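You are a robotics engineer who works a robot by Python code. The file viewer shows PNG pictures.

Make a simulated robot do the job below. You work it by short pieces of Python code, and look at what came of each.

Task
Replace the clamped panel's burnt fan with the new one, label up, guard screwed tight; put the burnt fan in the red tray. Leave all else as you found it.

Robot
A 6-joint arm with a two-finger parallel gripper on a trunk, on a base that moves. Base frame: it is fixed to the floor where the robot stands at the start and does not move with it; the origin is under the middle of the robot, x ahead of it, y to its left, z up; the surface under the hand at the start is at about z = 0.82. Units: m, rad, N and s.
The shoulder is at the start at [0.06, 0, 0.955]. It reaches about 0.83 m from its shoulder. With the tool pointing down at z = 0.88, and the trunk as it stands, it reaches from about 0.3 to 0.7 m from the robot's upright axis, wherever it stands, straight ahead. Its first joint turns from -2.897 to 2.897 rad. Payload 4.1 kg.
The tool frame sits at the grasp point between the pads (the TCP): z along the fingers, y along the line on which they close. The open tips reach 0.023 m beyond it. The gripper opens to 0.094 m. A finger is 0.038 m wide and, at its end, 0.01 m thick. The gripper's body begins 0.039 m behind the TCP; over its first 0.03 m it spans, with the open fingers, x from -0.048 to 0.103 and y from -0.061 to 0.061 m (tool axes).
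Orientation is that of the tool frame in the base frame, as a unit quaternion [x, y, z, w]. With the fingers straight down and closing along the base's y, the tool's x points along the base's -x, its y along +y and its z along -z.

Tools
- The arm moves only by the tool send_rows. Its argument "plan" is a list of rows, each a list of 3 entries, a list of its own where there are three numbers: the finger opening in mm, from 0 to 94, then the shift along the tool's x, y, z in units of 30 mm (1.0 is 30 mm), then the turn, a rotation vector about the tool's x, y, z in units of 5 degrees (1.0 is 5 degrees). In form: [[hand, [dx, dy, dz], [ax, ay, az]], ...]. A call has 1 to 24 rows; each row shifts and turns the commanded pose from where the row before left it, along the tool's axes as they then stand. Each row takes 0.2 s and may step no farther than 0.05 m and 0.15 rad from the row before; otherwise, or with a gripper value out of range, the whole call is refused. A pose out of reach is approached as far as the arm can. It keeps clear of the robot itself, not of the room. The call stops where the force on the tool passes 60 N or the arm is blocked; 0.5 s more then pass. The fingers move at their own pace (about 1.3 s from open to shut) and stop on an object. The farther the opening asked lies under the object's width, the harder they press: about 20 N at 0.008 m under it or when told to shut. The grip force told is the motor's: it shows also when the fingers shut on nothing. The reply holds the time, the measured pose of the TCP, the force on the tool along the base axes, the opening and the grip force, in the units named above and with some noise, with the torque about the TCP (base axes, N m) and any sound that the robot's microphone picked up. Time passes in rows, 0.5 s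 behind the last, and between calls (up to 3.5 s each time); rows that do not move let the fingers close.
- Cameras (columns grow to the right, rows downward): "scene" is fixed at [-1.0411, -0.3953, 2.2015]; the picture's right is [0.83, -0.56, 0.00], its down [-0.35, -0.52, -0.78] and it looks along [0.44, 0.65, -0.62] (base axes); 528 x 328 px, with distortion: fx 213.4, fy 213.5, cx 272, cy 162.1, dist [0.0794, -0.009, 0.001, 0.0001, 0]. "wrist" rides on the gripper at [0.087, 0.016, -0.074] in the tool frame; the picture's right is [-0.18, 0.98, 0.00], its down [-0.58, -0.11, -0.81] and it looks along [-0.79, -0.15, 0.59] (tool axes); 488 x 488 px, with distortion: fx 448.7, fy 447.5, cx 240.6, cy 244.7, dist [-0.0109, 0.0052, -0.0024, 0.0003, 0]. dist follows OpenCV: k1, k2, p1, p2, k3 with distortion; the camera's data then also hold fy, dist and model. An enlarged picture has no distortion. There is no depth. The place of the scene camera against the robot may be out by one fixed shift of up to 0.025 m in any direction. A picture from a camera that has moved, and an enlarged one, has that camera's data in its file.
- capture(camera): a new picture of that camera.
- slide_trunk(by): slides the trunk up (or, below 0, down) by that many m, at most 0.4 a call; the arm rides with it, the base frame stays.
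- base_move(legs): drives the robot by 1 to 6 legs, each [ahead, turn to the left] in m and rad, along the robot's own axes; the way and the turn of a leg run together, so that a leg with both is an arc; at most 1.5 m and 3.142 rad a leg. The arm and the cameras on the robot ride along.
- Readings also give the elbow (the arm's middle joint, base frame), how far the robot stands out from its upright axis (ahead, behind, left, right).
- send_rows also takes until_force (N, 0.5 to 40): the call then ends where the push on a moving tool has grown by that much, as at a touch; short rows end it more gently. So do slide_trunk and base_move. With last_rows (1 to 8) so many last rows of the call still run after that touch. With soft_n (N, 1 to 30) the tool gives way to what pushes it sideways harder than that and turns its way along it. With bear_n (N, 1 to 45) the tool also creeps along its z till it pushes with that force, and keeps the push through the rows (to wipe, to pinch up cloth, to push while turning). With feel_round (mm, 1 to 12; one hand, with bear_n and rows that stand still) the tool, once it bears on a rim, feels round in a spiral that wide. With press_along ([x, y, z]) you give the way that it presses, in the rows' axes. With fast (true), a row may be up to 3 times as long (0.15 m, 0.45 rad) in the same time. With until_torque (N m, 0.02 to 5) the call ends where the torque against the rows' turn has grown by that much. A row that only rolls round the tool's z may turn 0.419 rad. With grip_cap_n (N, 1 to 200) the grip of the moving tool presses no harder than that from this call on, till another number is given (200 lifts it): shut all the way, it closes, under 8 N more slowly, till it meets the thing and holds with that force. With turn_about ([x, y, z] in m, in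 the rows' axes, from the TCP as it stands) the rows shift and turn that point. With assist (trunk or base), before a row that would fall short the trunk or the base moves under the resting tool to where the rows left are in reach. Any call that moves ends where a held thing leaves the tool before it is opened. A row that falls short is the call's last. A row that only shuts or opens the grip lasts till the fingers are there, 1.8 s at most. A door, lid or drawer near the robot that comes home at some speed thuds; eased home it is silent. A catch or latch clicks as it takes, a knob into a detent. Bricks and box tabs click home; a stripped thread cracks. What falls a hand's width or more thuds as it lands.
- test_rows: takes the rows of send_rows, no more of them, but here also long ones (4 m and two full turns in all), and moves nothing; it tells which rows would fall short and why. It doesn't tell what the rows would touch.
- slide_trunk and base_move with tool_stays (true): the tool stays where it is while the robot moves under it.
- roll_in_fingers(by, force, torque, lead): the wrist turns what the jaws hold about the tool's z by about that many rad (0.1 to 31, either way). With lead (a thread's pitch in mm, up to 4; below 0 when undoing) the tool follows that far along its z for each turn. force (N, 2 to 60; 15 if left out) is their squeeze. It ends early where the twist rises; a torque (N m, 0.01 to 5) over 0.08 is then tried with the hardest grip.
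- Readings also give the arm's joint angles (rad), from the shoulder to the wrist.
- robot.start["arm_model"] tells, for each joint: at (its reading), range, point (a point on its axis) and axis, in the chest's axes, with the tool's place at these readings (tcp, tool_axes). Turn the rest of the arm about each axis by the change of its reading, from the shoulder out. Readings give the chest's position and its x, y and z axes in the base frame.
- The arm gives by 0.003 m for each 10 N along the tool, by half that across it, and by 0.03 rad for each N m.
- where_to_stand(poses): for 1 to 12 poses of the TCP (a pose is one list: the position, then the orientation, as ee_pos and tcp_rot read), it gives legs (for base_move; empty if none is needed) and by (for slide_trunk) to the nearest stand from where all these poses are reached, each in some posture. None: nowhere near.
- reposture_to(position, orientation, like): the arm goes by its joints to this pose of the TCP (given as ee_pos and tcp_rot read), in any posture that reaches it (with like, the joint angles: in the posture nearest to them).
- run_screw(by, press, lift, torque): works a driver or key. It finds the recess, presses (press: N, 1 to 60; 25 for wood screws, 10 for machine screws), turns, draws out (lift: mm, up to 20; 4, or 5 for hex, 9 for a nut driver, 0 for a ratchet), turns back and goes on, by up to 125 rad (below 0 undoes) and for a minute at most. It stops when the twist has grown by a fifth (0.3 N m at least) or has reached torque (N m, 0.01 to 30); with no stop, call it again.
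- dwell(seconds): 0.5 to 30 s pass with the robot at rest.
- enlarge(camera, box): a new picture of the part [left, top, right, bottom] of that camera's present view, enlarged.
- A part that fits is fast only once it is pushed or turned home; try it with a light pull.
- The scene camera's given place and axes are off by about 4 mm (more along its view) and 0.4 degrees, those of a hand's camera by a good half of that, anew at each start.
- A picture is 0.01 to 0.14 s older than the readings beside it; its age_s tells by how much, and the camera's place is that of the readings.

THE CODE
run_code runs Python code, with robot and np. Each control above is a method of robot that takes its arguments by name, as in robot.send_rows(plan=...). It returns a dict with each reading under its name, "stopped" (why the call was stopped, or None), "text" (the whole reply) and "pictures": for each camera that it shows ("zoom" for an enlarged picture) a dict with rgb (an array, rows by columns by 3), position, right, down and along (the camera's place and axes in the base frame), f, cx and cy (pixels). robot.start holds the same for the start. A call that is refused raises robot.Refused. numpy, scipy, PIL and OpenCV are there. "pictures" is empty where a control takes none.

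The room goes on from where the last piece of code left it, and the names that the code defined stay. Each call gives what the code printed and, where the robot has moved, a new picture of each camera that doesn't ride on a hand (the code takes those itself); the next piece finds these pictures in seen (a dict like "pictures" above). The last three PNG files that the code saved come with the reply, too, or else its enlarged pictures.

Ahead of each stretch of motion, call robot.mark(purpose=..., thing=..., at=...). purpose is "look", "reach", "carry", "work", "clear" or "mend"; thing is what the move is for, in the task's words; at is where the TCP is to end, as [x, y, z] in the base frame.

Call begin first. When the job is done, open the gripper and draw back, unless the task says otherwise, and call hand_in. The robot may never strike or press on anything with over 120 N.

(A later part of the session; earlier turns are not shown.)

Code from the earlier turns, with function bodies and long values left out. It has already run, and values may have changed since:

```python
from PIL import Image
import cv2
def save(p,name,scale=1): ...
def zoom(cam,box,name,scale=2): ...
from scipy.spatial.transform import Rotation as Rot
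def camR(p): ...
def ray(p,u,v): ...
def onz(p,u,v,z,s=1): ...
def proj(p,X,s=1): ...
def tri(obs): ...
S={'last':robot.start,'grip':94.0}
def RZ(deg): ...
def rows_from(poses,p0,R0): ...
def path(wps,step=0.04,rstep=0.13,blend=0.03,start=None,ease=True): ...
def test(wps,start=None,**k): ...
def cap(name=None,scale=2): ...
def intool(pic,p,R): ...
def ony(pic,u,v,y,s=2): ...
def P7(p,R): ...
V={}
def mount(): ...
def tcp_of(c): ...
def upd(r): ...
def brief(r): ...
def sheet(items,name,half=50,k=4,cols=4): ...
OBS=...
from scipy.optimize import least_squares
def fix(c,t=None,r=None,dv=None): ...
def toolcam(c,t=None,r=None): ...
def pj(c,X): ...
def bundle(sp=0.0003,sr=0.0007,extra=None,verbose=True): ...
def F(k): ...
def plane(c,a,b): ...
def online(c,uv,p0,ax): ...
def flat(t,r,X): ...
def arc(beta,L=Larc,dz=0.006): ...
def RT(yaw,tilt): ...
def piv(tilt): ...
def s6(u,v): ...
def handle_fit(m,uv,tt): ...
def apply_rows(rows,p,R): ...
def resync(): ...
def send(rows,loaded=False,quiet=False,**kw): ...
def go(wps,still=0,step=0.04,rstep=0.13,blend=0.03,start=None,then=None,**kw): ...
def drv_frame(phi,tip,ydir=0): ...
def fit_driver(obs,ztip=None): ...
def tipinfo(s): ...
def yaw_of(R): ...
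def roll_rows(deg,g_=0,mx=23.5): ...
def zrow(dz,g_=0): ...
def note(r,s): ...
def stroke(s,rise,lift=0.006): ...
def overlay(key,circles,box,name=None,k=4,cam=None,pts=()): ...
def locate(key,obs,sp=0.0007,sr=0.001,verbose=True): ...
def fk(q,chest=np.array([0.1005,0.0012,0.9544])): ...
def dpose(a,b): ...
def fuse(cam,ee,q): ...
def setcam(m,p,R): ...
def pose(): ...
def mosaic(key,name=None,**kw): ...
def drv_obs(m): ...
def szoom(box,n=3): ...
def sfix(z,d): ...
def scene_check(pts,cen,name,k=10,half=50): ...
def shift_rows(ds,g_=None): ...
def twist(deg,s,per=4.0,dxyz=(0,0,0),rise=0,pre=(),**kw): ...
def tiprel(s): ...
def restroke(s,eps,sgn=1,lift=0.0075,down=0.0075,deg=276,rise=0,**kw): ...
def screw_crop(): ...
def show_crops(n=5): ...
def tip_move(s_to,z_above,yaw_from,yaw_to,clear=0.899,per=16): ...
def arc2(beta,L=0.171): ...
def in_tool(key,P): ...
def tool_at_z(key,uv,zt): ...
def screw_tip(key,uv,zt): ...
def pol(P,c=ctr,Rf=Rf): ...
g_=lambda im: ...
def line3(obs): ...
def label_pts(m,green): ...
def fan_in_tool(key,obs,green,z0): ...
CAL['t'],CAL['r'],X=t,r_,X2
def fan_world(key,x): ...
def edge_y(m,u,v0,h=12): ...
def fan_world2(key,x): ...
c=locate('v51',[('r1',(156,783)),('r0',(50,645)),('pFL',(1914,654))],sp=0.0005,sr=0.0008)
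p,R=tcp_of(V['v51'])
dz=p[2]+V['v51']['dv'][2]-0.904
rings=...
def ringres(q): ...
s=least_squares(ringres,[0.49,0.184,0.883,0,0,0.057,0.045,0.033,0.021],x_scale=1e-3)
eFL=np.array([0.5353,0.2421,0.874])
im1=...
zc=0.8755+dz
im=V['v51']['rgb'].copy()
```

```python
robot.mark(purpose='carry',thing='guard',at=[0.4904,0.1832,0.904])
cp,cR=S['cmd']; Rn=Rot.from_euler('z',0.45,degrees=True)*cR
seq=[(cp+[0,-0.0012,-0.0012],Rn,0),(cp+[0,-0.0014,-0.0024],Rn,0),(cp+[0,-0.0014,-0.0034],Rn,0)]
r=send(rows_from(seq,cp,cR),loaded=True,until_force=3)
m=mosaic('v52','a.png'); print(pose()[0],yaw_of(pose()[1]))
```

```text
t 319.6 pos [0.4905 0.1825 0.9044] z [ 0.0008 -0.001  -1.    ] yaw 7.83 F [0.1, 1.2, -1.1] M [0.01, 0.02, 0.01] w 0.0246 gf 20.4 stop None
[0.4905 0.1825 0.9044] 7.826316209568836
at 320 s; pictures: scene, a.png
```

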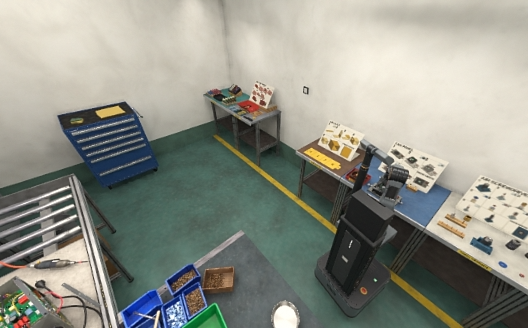

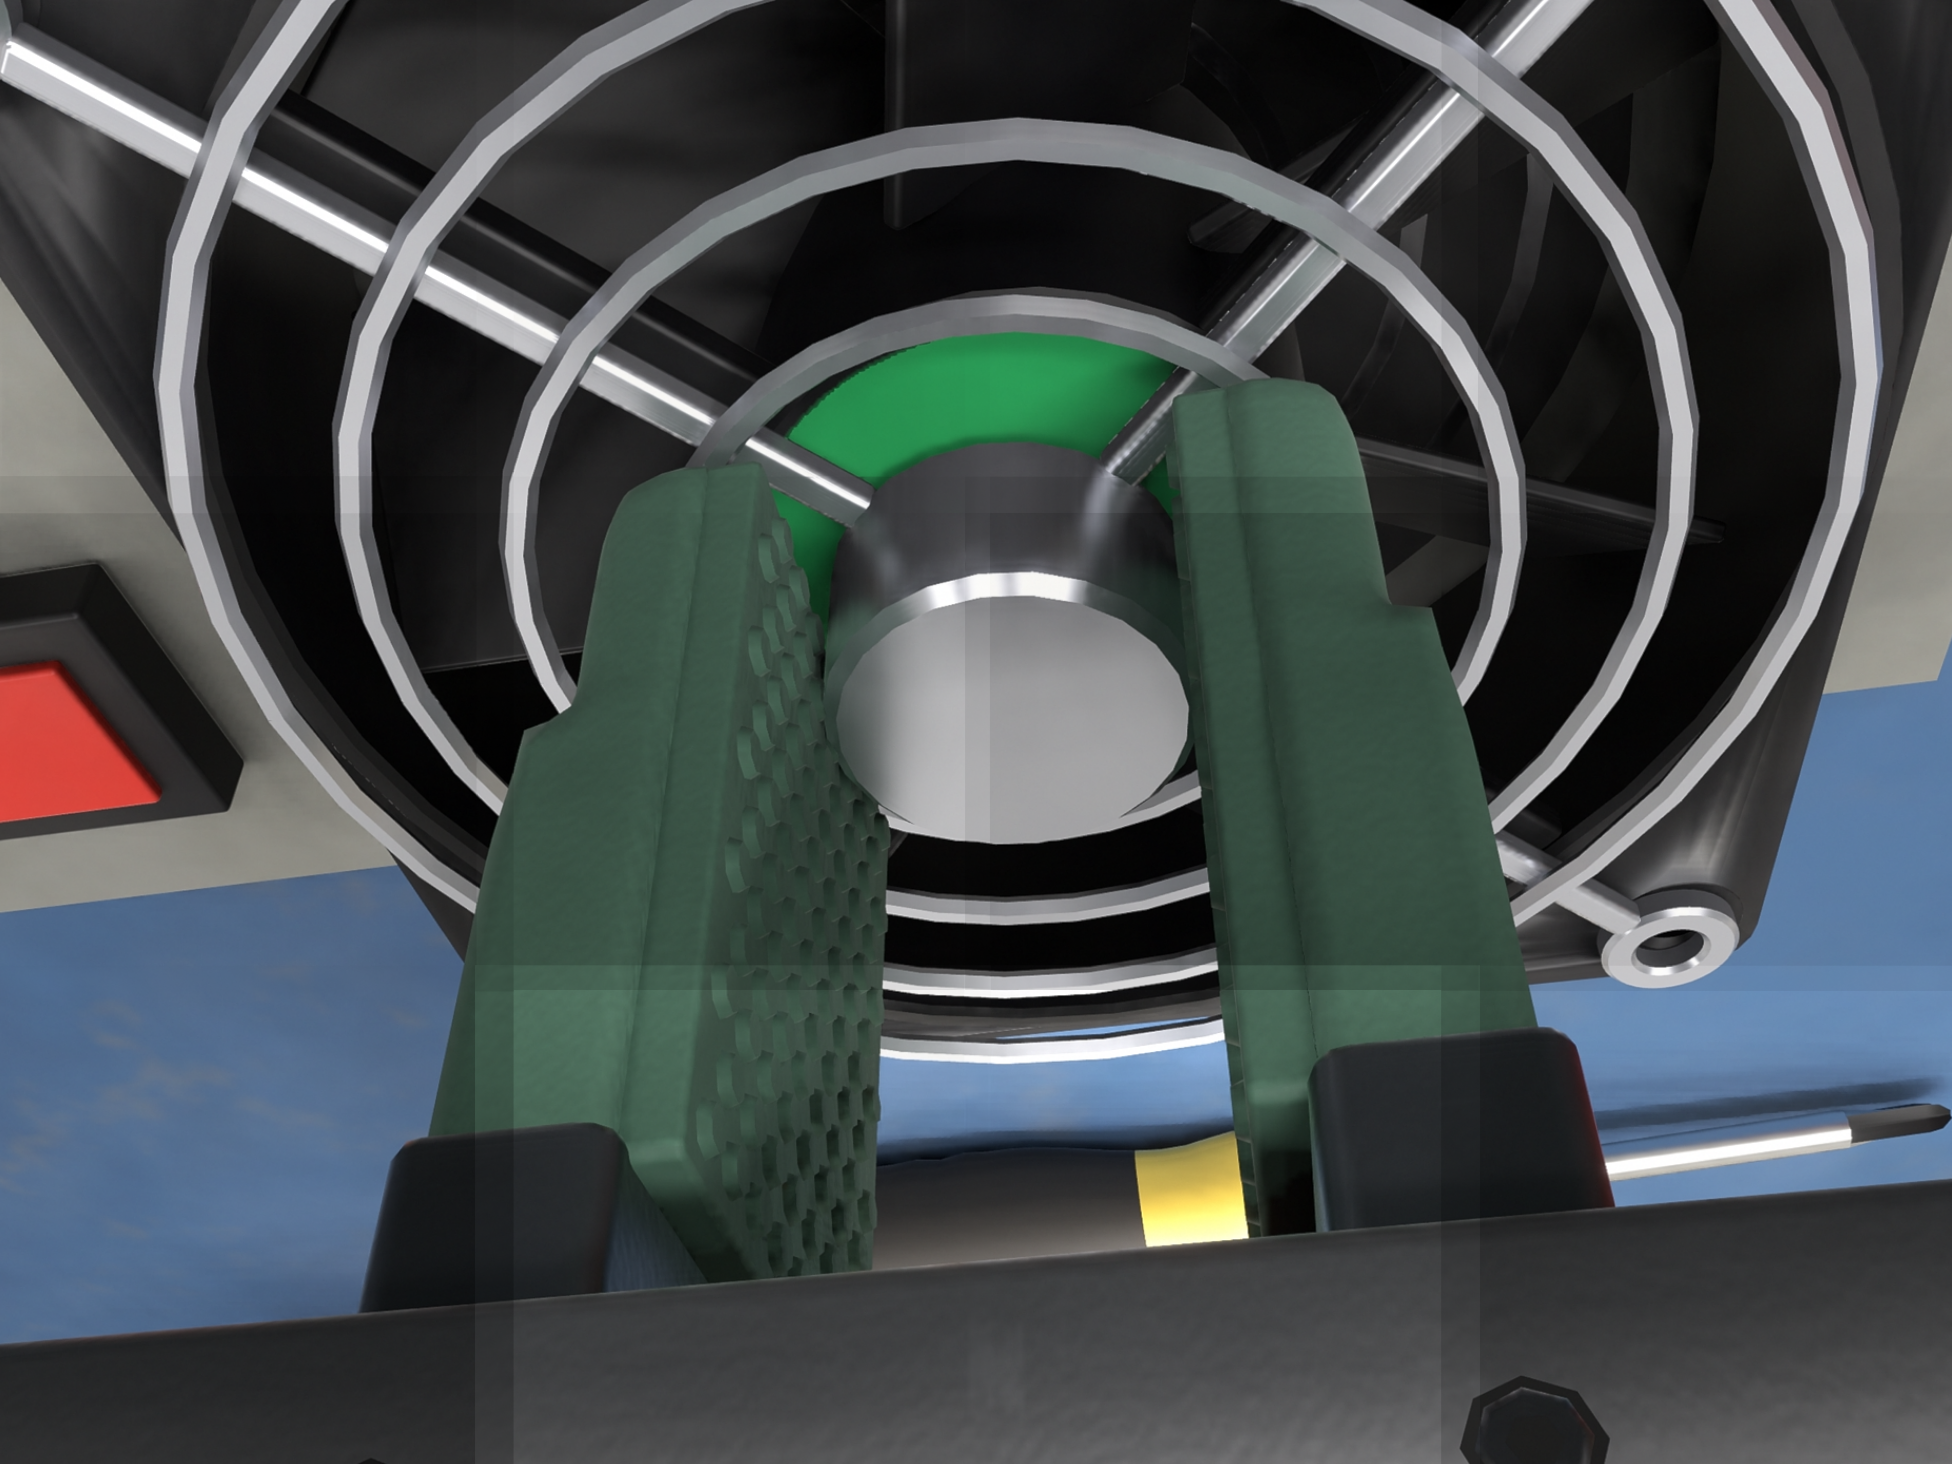

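```python
c=locate('v52',[('r1',(162,800)),('r0',(57,660)),('pFL',(1938,680))],sp=0.0005,sr=0.0008)
p,R=tcp_of(V['v52']); pc=p+V['v52']['dv'][:3]; print('tcp',pc, 'v51',tcp_of(V['v51'])[0]+V['v51']['dv'][:3])
for dzz in (0.0002,0.0006,0.001):
    print(dzz,'eye',onz(c,1670,951,0.877+dzz),'knob',onz(c,1013,718,0.890+dzz))
    dz=dzz; s=least_squares(ringres,[0.49,0.184,0.883,0,0,0.057,0.045,0.033,0.021],x_scale=1e-3); print(s.x.round(4))
ctrF=np.array([0.4903,0.1833,0.874])
im1=overlay('v52',[(eFL,0.0032,(255,0,0)),(eFL,0.0062,(255,0,0))],[1580,850,1780,1000],k=5)
Image.fromarray((255*(im1/255.)**0.6).astype(np.uint8)).save('a.png')
im1=overlay('v52',[(ctrF,0.022,(255,0,0)),(ctrF,0.0185,(255,255,0)),(ctrF,0.0575,(255,0,0))],[0,0,1952,1100],k=1)
Image.fromarray((255*(im1/255.)**0.6).astype(np.uint8)).save('b.png')
```

```text
v52 pose correction [ 0.18  0.11 -0.26 -0.1   0.05  0.16] res [-0.7 -0.6  0.7  0.7 -0.  -0.2]
tcp [0.4907 0.1827 0.9041] v51 [0.4907 0.1849 0.9073]
0.0002 eye [0.5351 0.2415 0.8772] knob [0.4895 0.1828 0.8902]
[ 0.4901  0.1827  0.8795 -0.0019  0.0037  0.0566  0.046   0.0349  0.0241]
0.0006 eye [0.5346 0.2413 0.8776] knob [0.4891 0.1828 0.8906]
[ 0.4897  0.1827  0.8799 -0.0019  0.0037  0.0563  0.0458  0.0348  0.024 ]
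0.001 eye [0.5341 0.241  0.878 ] knob [0.4887 0.1828 0.891 ]
[ 0.4893  0.1827  0.8803 -0.0019  0.0037  0.0561  0.0456  0.0346  0.0239]
at 320 s; pictures: a.png, b.png
```

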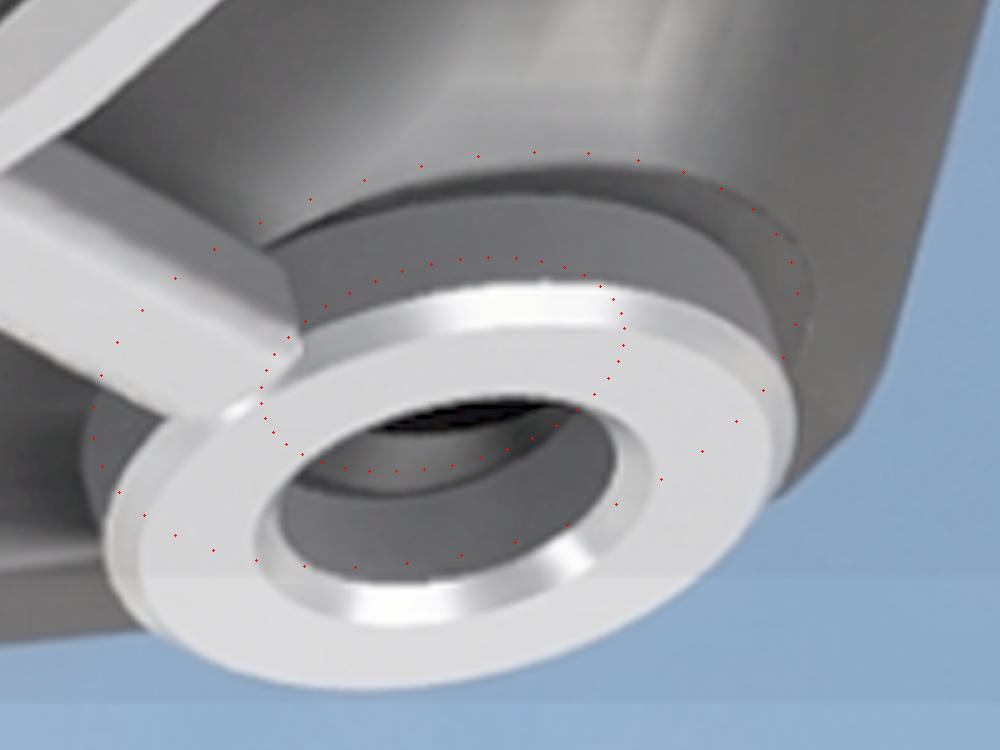

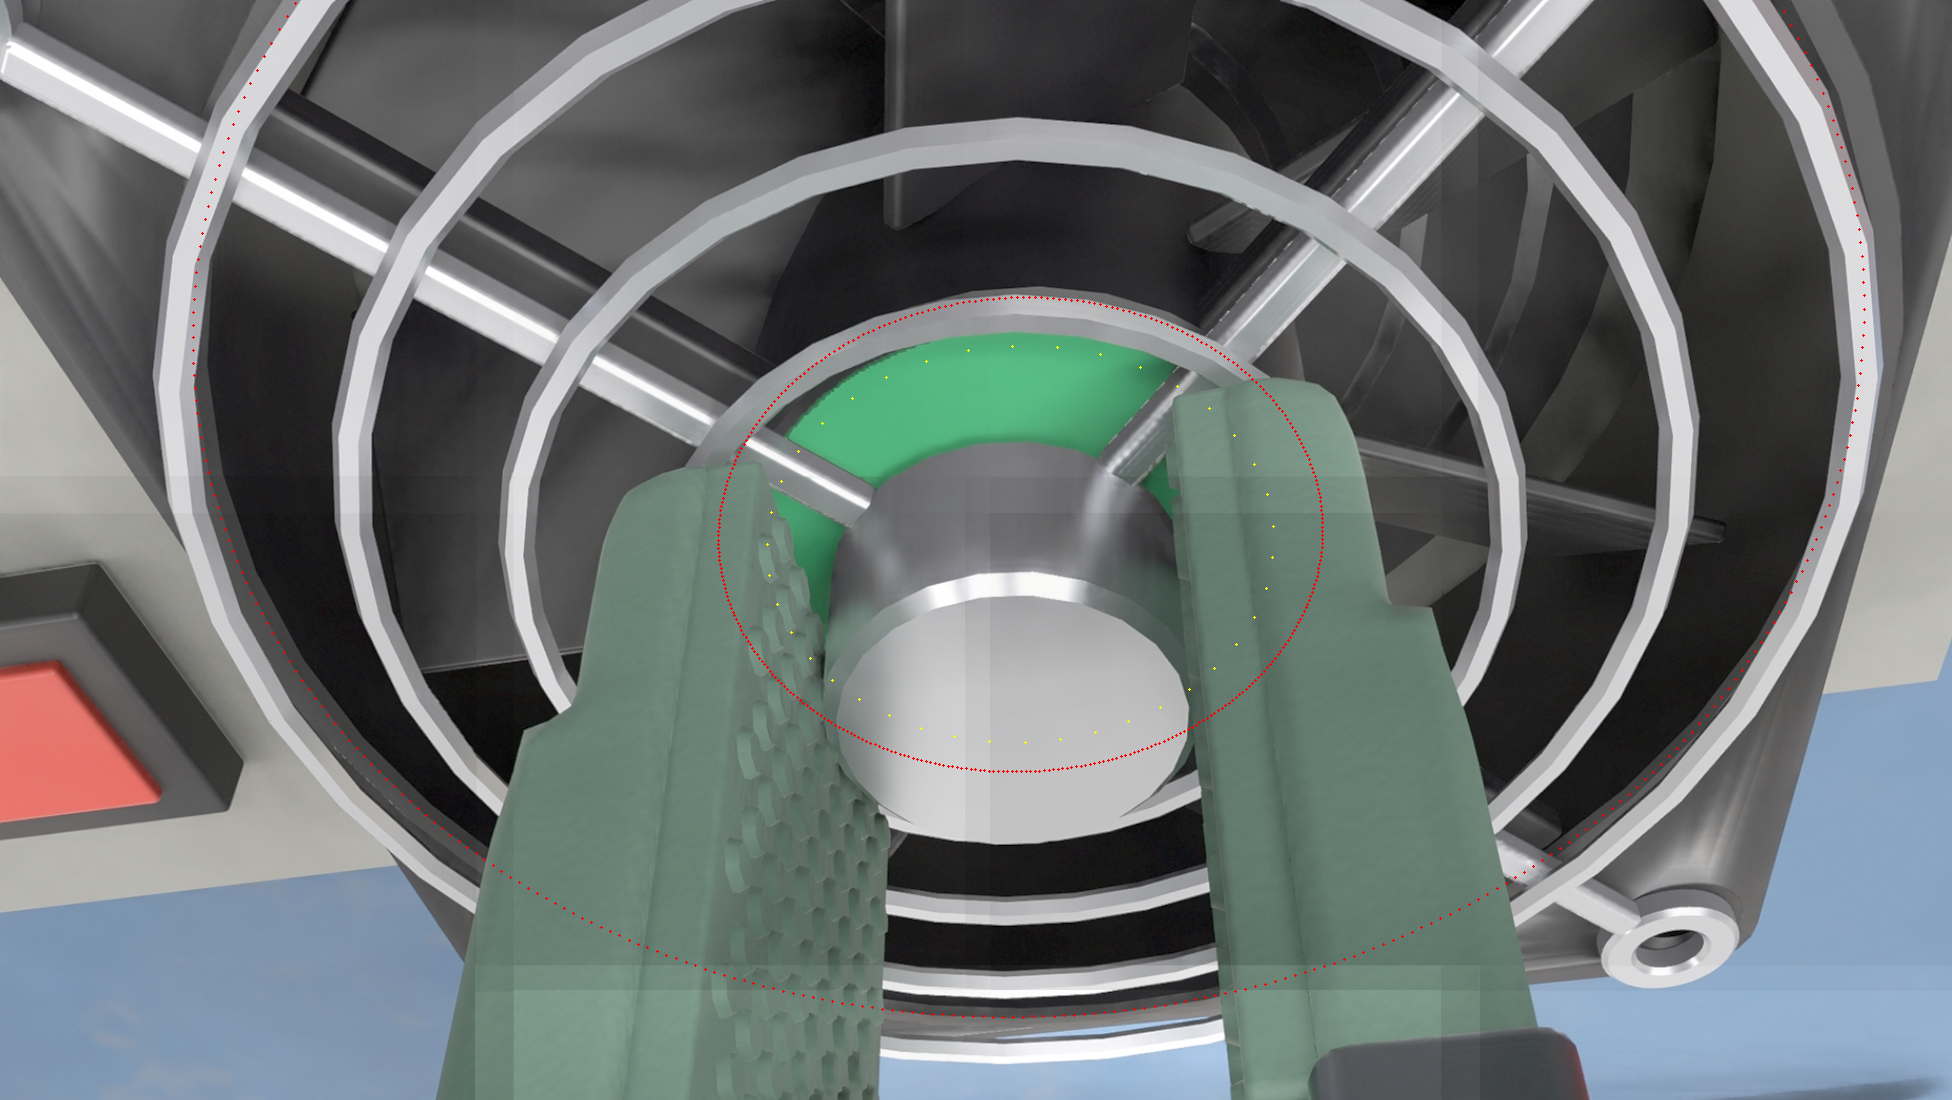

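```python
r=send(shift_rows([[0.0002,0.0008,0],[0,0,-0.0003],[0,0,-0.0004]]),loaded=True,until_force=3)
m=mosaic('v53'); print(pose()[0],yaw_of(pose()[1]))
def track(k0,k1,uv,h=25,w=40):
    u,v=map(int,uv); A=cv2.copyMakeBorder(V[k0]['rgb'],100,100,100,100,cv2.BORDER_REPLICATE); B=cv2.copyMakeBorder(V[k1]['rgb'],100,100,100,100,cv2.BORDER_REPLICATE); u+=100; v+=100
    res=cv2.matchTemplate(B[v-h-w:v+h+w,u-h-w:u+h+w],A[v-h:v+h,u-h:u+h],cv2.TM_CCOEFF_NORMED); _,mx,_,l=cv2.minMaxLoc(res)
    return (uv[0]+l[0]-w,uv[1]+l[1]-w),round(mx,3)
ob=[(n,track('v52','v53',uv,h=12,w=30)) for n,uv in [('r1',(162,800)),('r0',(57,660)),('pFL',(1938,680))]]; print(ob)
c=locate('v53',[(n,t[0]) for n,t in ob],sp=0.0005,sr=0.0008)
print('tcp',tcp_of(V['v53'])[0]+V['v53']['dv'][:3]); e=track('v52','v53',(1670,951),h=30); print(e)
print('eye',onz(c,*e[0],0.877)); dz=0; s=least_squares(ringres,[0.49,0.184,0.883,0,0,0.057,0.045,0.033,0.021],x_scale=1e-3); print(s.x.round(4))
im1=overlay('v53',[(eFL,0.0032,(255,0,0)),(eFL,0.0062,(255,0,0))],[1580,850,1780,1000],k=5)
Image.fromarray((255*(im1/255.)**0.6).astype(np.uint8)).save('a.png')
im1=overlay('v53',[(ctrF,0.0228,(255,0,0)),(ctrF,0.0575,(255,0,0))],[0,0,1952,1100],k=1)
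Image.fromarray((255*(im1/255.)**0.6).astype(np.uint8)).save('b.png')
```

```text
t 321.1 pos [0.4897 0.1837 0.9039] z [ 0.0005 -0.0005 -1.    ] yaw 7.94 F [-0.4, -0.1, -0.2] M [0.04, -0.04, -0.02] w 0.0246 gf 20.0 stop stopped in row 3: the force on the tool changed by as much as was asked; the commanded pose now lies on the row's line, as far along as the tool got
   > stopped in row 3: the force on the tool changed by as much as was asked; the commanded pose now lies on the row's line, as far along as the tool got
[0.4897 0.1837 0.9039] 7.939358787808965
[('r1', ((156, 806), 0.993)), ('r0', ((51, 667), 0.996)), ('pFL', ((1925, 686), 0.996))]
v53 pose correction [ 0.06 -0.2   0.24  0.36 -0.05 -0.44] res [-0.8 -0.8  0.6  0.4  0.1  0.5]
tcp [0.4898 0.1835 0.9041]
((1670, 951), 0.985)
eye [0.5345 0.2425 0.877 ]
[ 0.4893  0.1835  0.8793 -0.0009  0.0039  0.0567  0.046   0.035   0.0242]
at 321 s; pictures: scene, a.png, b.png
```

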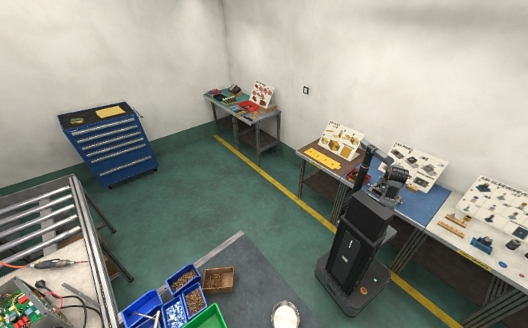

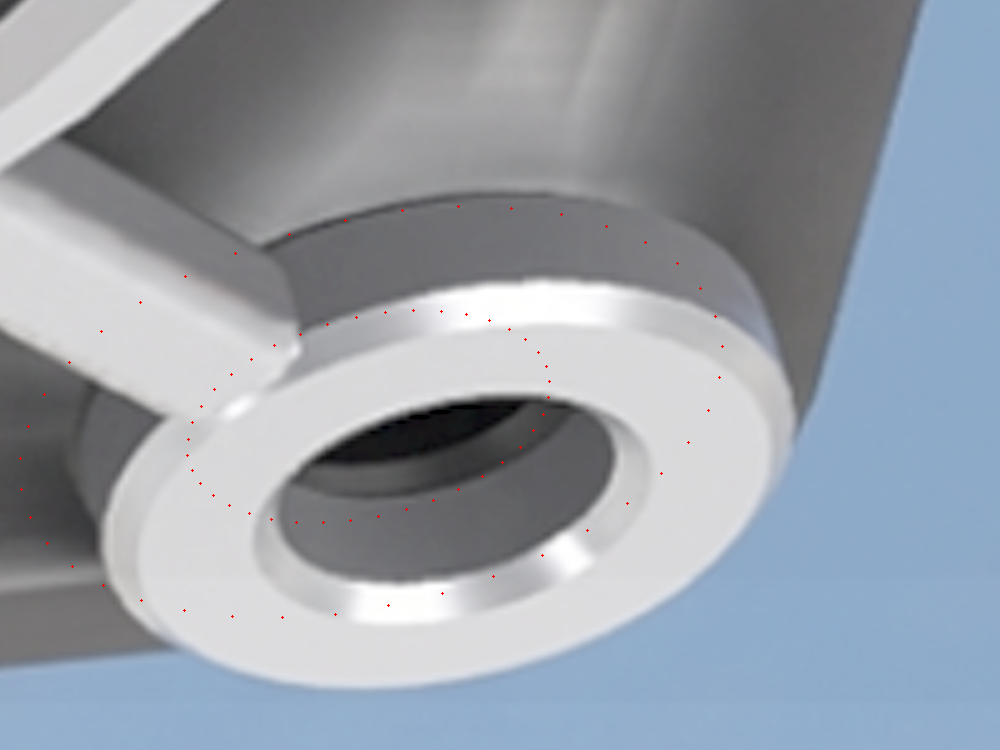

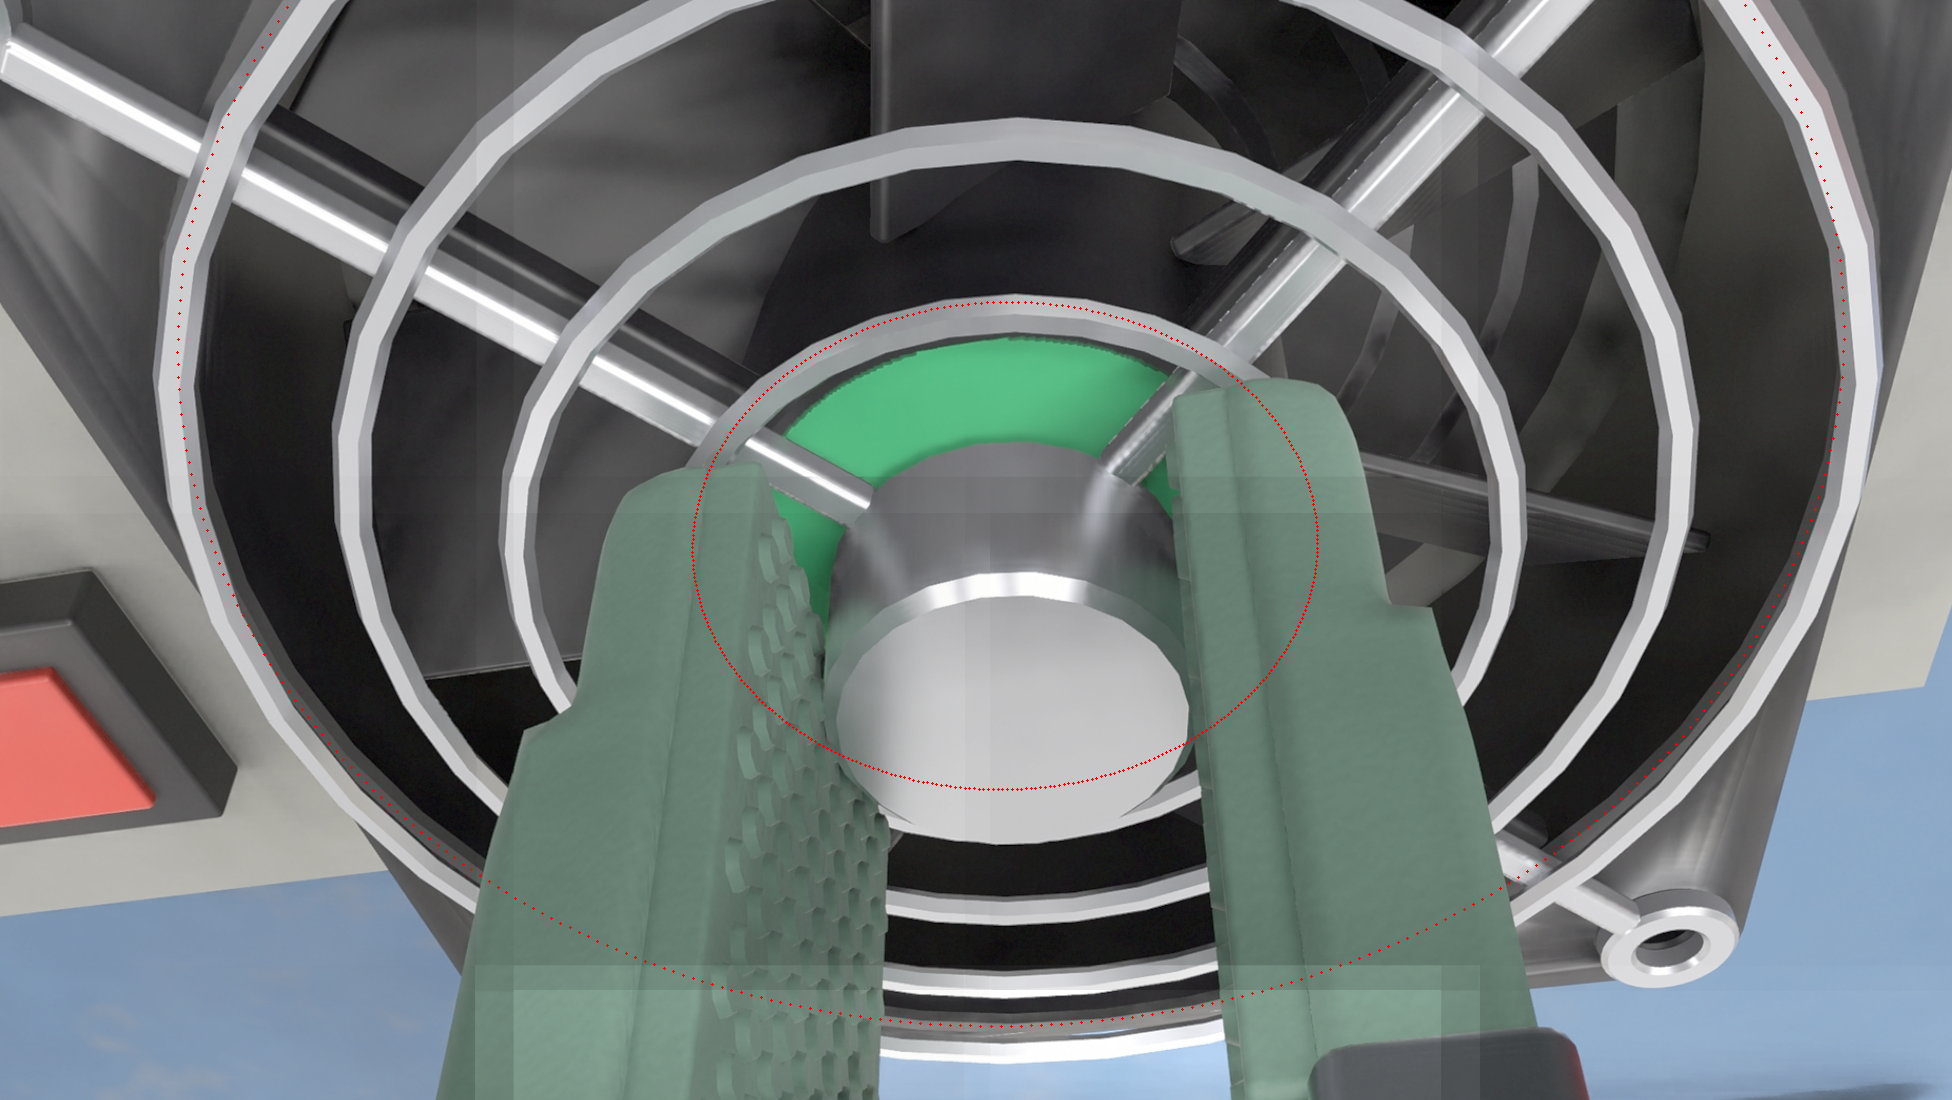

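```python
for k_ in V:
    p,R=tcp_of(V[k_]); print(k_,p.round(4),round(yaw_of(R),1),R.apply([0,0,1]).round(2),V[k_]['rgb'].shape, k_ in OBS)
```

```text
v1 [0.3845 0.1389 1.0605] 10.3 [-0. -0. -1.] (1464, 1952, 3) True
v2 [0.4854 0.1389 1.0603] 10.3 [-0.  0. -1.] (1464, 1952, 3) True
v3 [0.5594 0.0915 1.019 ] 102.2 [ 0. -0. -1.] (1464, 1952, 3) True
v4 [0.6799 0.1423 0.895 ] 96.2 [-0.    0.01 -1.  ] (1464, 1952, 3) True
v5 [0.6777 0.1429 0.8457] 96.4 [ 0. -0. -1.] (1464, 1952, 3) True
v6 [0.6758 0.1594 0.9058] 96.5 [-0.    0.01 -1.  ] (1464, 1952, 3) False
v7 [0.6731 0.1894 0.9482] 96.8 [ 0. -0. -1.] (1464, 1952, 3) False
v8 [0.6732 0.1503 0.8976] 96.4 [ 0. -0. -1.] (1464, 1952, 3) False
v9 [0.6792 0.1519 0.8442] 102.5 [-0.    0.01 -1.  ] (1464, 1952, 3) True
v10 [0.6591 0.1537 0.9501] 105.4 [ 0.11 -0.38 -0.92] (1464, 1952, 3) False
v11 [0.6662 0.1562 0.8951] 100.8 [-0.  0. -1.] (1464, 1952, 3) False
v12 [0.6682 0.1569 0.8445] 101.3 [-0.01 -0.   -1.  ] (1464, 1952, 3) False
v13 [0.6643 0.1561 0.865 ] 101.8 [ 0.01 -0.04 -1.  ] (1464, 1952, 3) False
v14 [0.6268 0.1624 0.9956] 109.8 [ 0.34 -0.93 -0.14] (1464, 1952, 3) True
v15 [0.6262 0.1635 0.995 ] 109.9 [ 0.3  -0.83 -0.46] (1464, 1952, 3) True
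v16 [0.6241 0.168  0.9929] 109.9 [ 0.09 -0.23 -0.97] (1464, 1952, 3) True
v17 [0.6251 0.1676 0.9933] 109.7 [ 0.  0. -1.] (1464, 1952, 3) True
v18 [0.55   0.1377 1.0577] 110.3 [-0.01  0.   -1.  ] (1464, 1952, 3) True
v19 [0.5476 0.1379 1.0522] -6.7 [ 0. -0. -1.] (1464, 1952, 3) True
v20 [0.5748 0.1089 1.062 ] 133.0 [-0.   -0.01 -1.  ] (488, 1952, 3) True
v21 [0.5933 0.1287 1.0734] 140.0 [ 0. -0. -1.] (1464, 1952, 3) True
v22 [0.4304 0.2278 1.0532] -82.9 [-0.    0.01 -1.  ] (1464, 1952, 3) False
v23 [0.429  0.227  1.0531] 25.0 [ 0.01  0.   -1.  ] (1464, 1952, 3) True
v24 [0.4279 0.2279 1.0516] 25.1 [-0.  0. -1.] (1464, 1952, 3) True
v25 [0.4319 0.2251 1.0507] 112.8 [ 0.  0. -1.] (1464, 1952, 3) True
v26 [0.6742 0.1601 0.8582] 96.5 [-0.    0.01 -1.  ] (1464, 1952, 3) False
v27 [0.5531 0.1352 0.9229] -37.3 [-0.  0. -1.] (1464, 1952, 3) True
v28 [0.553  0.1345 0.9004] -37.3 [-0.  0. -1.] (976, 1952, 3) False
v29 [0.5532 0.135  0.9129] -37.3 [-0.  0. -1.] (976, 1952, 3) False
v30 [0.7458 0.0498 0.9186] 7.5 [ 0. -0. -1.] (976, 1952, 3) True
v31 [0.7462 0.0508 0.9156] 7.6 [-0. -0. -1.] (976, 1952, 3) False
v32 [0.7439 0.0511 0.9091] 7.5 [ 0. -0. -1.] (976, 1952, 3) False
v33 [0.7448 0.0502 0.891 ] 7.5 [-0. -0. -1.] (976, 1952, 3) False
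v34 [0.4241 0.2301 0.9216] -37.2 [ 0.  0. -1.] (1464, 1952, 3) True
v35 [0.4281 0.2328 0.9142] -37.2 [ 0.  0. -1.] (976, 1952, 3) False
v36 [0.7276 0.0884 0.9208] 7.4 [ 0. -0. -1.] (976, 1952, 3) True
v37 [0.7295 0.0882 0.8927] 7.4 [ 0. -0. -1.] (976, 1952, 3) False
v38 [0.4891 0.1828 0.9234] 7.4 [-0.    0.01 -1.  ] (1464, 1952, 3) True
v39 [ 0.7065 -0.0605  0.8518] 7.6 [ 0.  0. -1.] (1464, 1952, 3) False
v40 [0.4907 0.183  0.9135] 7.8 [-0. -0. -1.] (1464, 1952, 3) True
v41 [0.4904 0.1838 0.8886] 7.7 [-0.  0. -1.] (1464, 1952, 3) True
v42 [0.4903 0.1837 0.896 ] 7.7 [-0.  0. -1.] (1464, 1952, 3) True
v43 [0.4705 0.4135 0.8765] 9.1 [ 0. -0. -1.] (1464, 1952, 3) False
v44 [0.4912 0.1876 0.9607] 9.1 [-0.  0. -1.] (1464, 1952, 3) True
v45 [ 0.5606 -0.0868  0.8966] 8.6 [-0.  0. -1.] (1464, 1952, 3) False
v46 [ 0.559  -0.0879  0.8727] 9.0 [ 0. -0. -1.] (1464, 1952, 3) False
v47 [0.4913 0.1848 0.9002] 7.9 [-0. -0. -1.] (1464, 1952, 3) True
v48 [0.4897 0.1833 0.8953] 7.5 [-0. -0. -1.] (1464, 1952, 3) True
v49 [0.4895 0.184  0.8886] 7.7 [ 0. -0. -1.] (1464, 1952, 3) True
v50 [ 0.7061 -0.0613  0.8719] 7.9 [ 0.  0. -1.] (1464, 1952, 3) False
v51 [0.4904 0.1848 0.9075] 7.4 [ 0. -0. -1.] (1464, 1952, 3) False
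v52 [0.4905 0.1825 0.9044] 7.8 [ 0. -0. -1.] (1464, 1952, 3) False
v53 [0.4897 0.1837 0.9039] 7.9 [ 0. -0. -1.] (1464, 1952, 3) False
at 321 s; pictures: none, as the robot has not moved
```

```python
def rect(key,z,cen=(0.4903,0.1832),half=0.075,res=0.0001,cam=None):
    c=cam or F(key); n=int(2*half/res); g=np.arange(n)*res-half
    Xw=cen[0]+g[:,None]*np.ones(n); Yw=cen[1]+np.ones(n)[:,None]*g[None,:]
    q=pj(c,np.c_[Xw.ravel(),Yw.ravel(),np.full(n*n,z)]).astype(np.float32).reshape(n,n,2)
    return cv2.remap(V[key]['rgb'],q[...,0],q[...,1],cv2.INTER_CUBIC)
a=rect('v38',0.8793); b=rect('v53',0.8793)
ga=cv2.cvtColor(a,cv2.COLOR_RGB2GRAY); gb=cv2.cvtColor(b,cv2.COLOR_RGB2GRAY)
Image.fromarray(np.dstack([ga,gb,gb])).save('a.png')
a=rect('v49',0.874); b=rect('v53',0.874)
ga=cv2.cvtColor(a,cv2.COLOR_RGB2GRAY); gb=cv2.cvtColor(b,cv2.COLOR_RGB2GRAY)
Image.fromarray((255*(np.dstack([ga,gb,gb])/255.)**0.6).astype(np.uint8)).save('b.png')
```

```text
at 321 s; pictures: a.png, b.png
```

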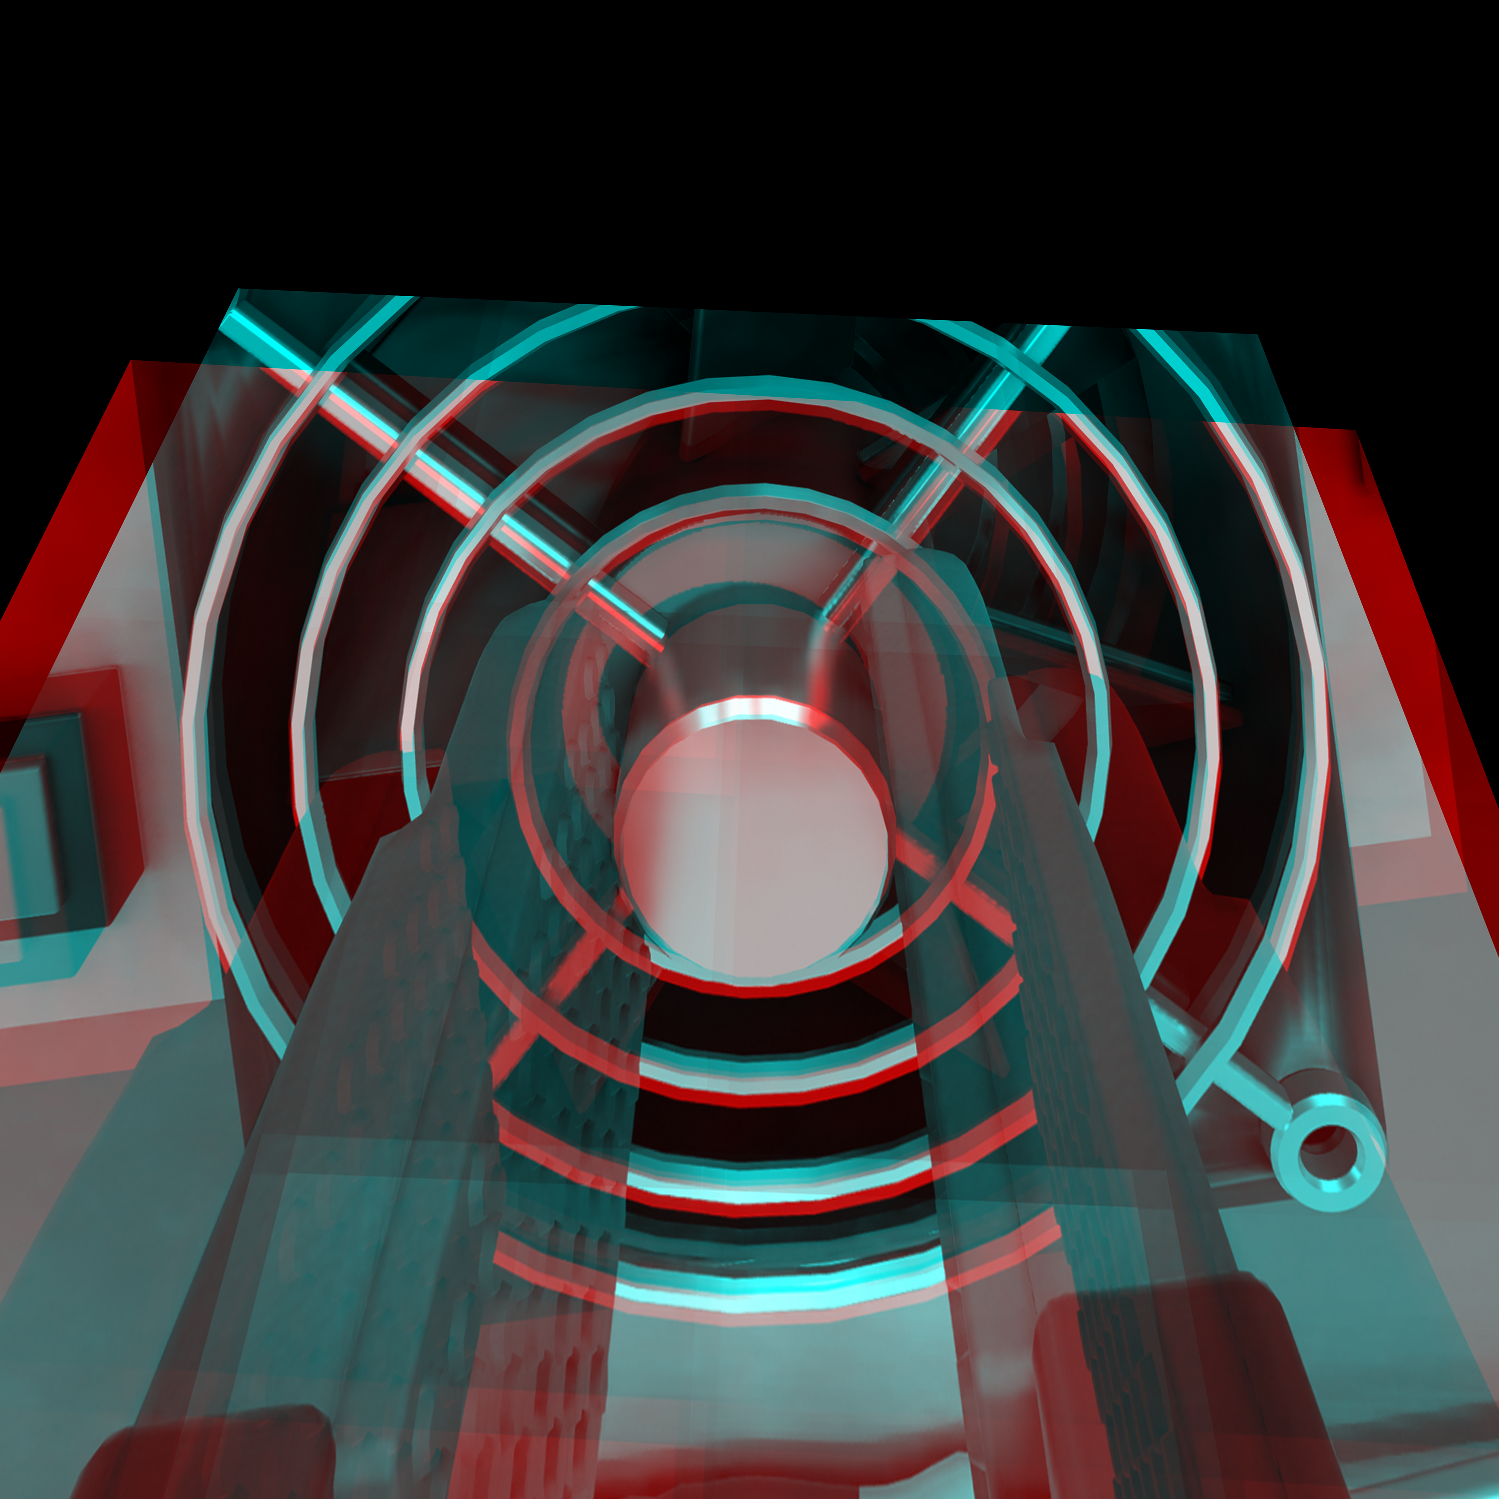

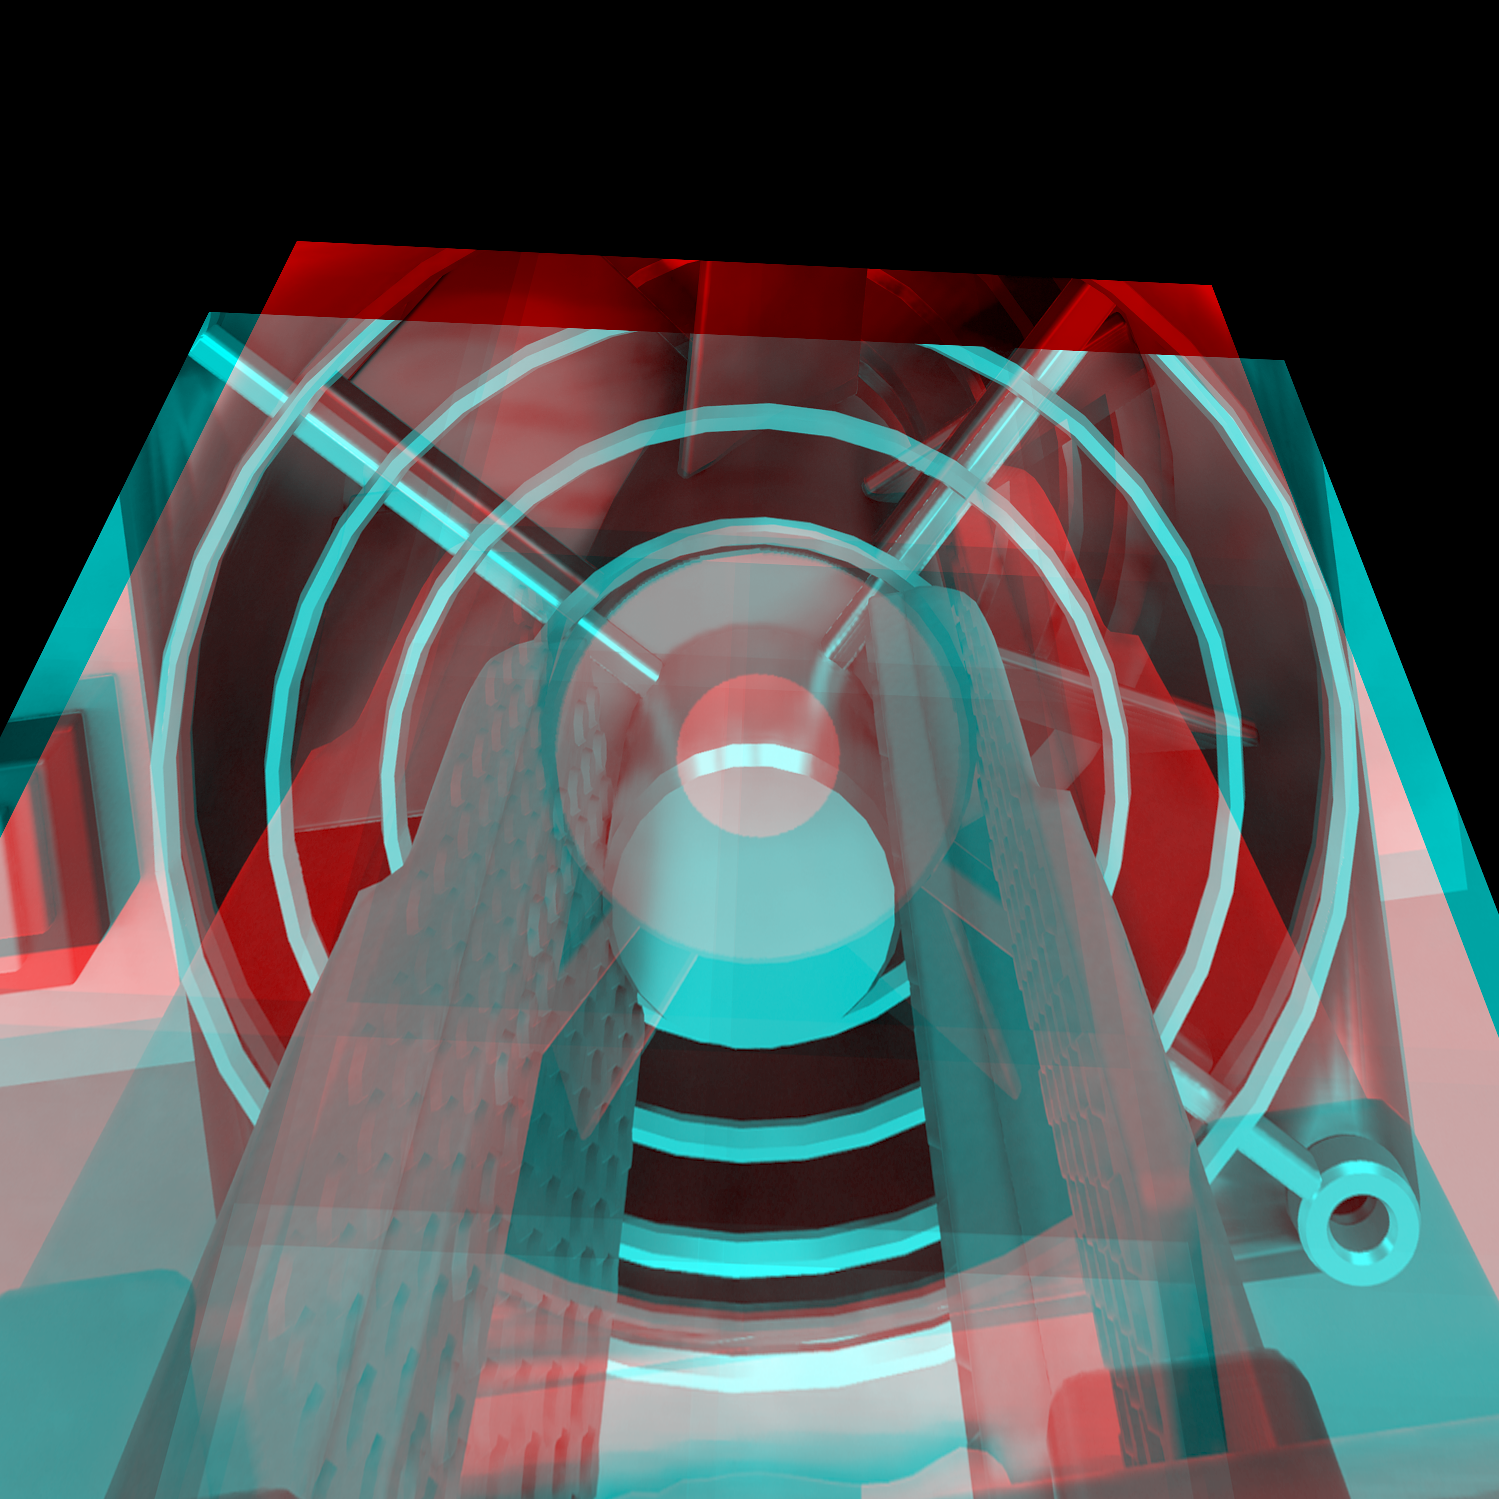

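```python
items=[]
for k_ in ['v1','v2','v27','v29','v34','v35','v38','v40','v44','v53']:
    for n in ['eFL','eNR','sA','sB']:
        P=X[n].copy(); P[2]=0.874; c=F(k_)
        if (P-c['position'])@c['along']<0.03: continue
        u,v=pj(c,P)
        if 30<u<1920 and 30<v<min(1150,V[k_]['rgb'].shape[0]-30): items.append((k_,n,u,v))
print(len(items))
sheet(items,'a.png',half=80,k=2,cols=6)
im=np.array(Image.open('a.png')); Image.fromarray((255*(im/255.)**0.6).astype(np.uint8)).save('a.png')
```

```text
20
at 321 s; pictures: a.png
```

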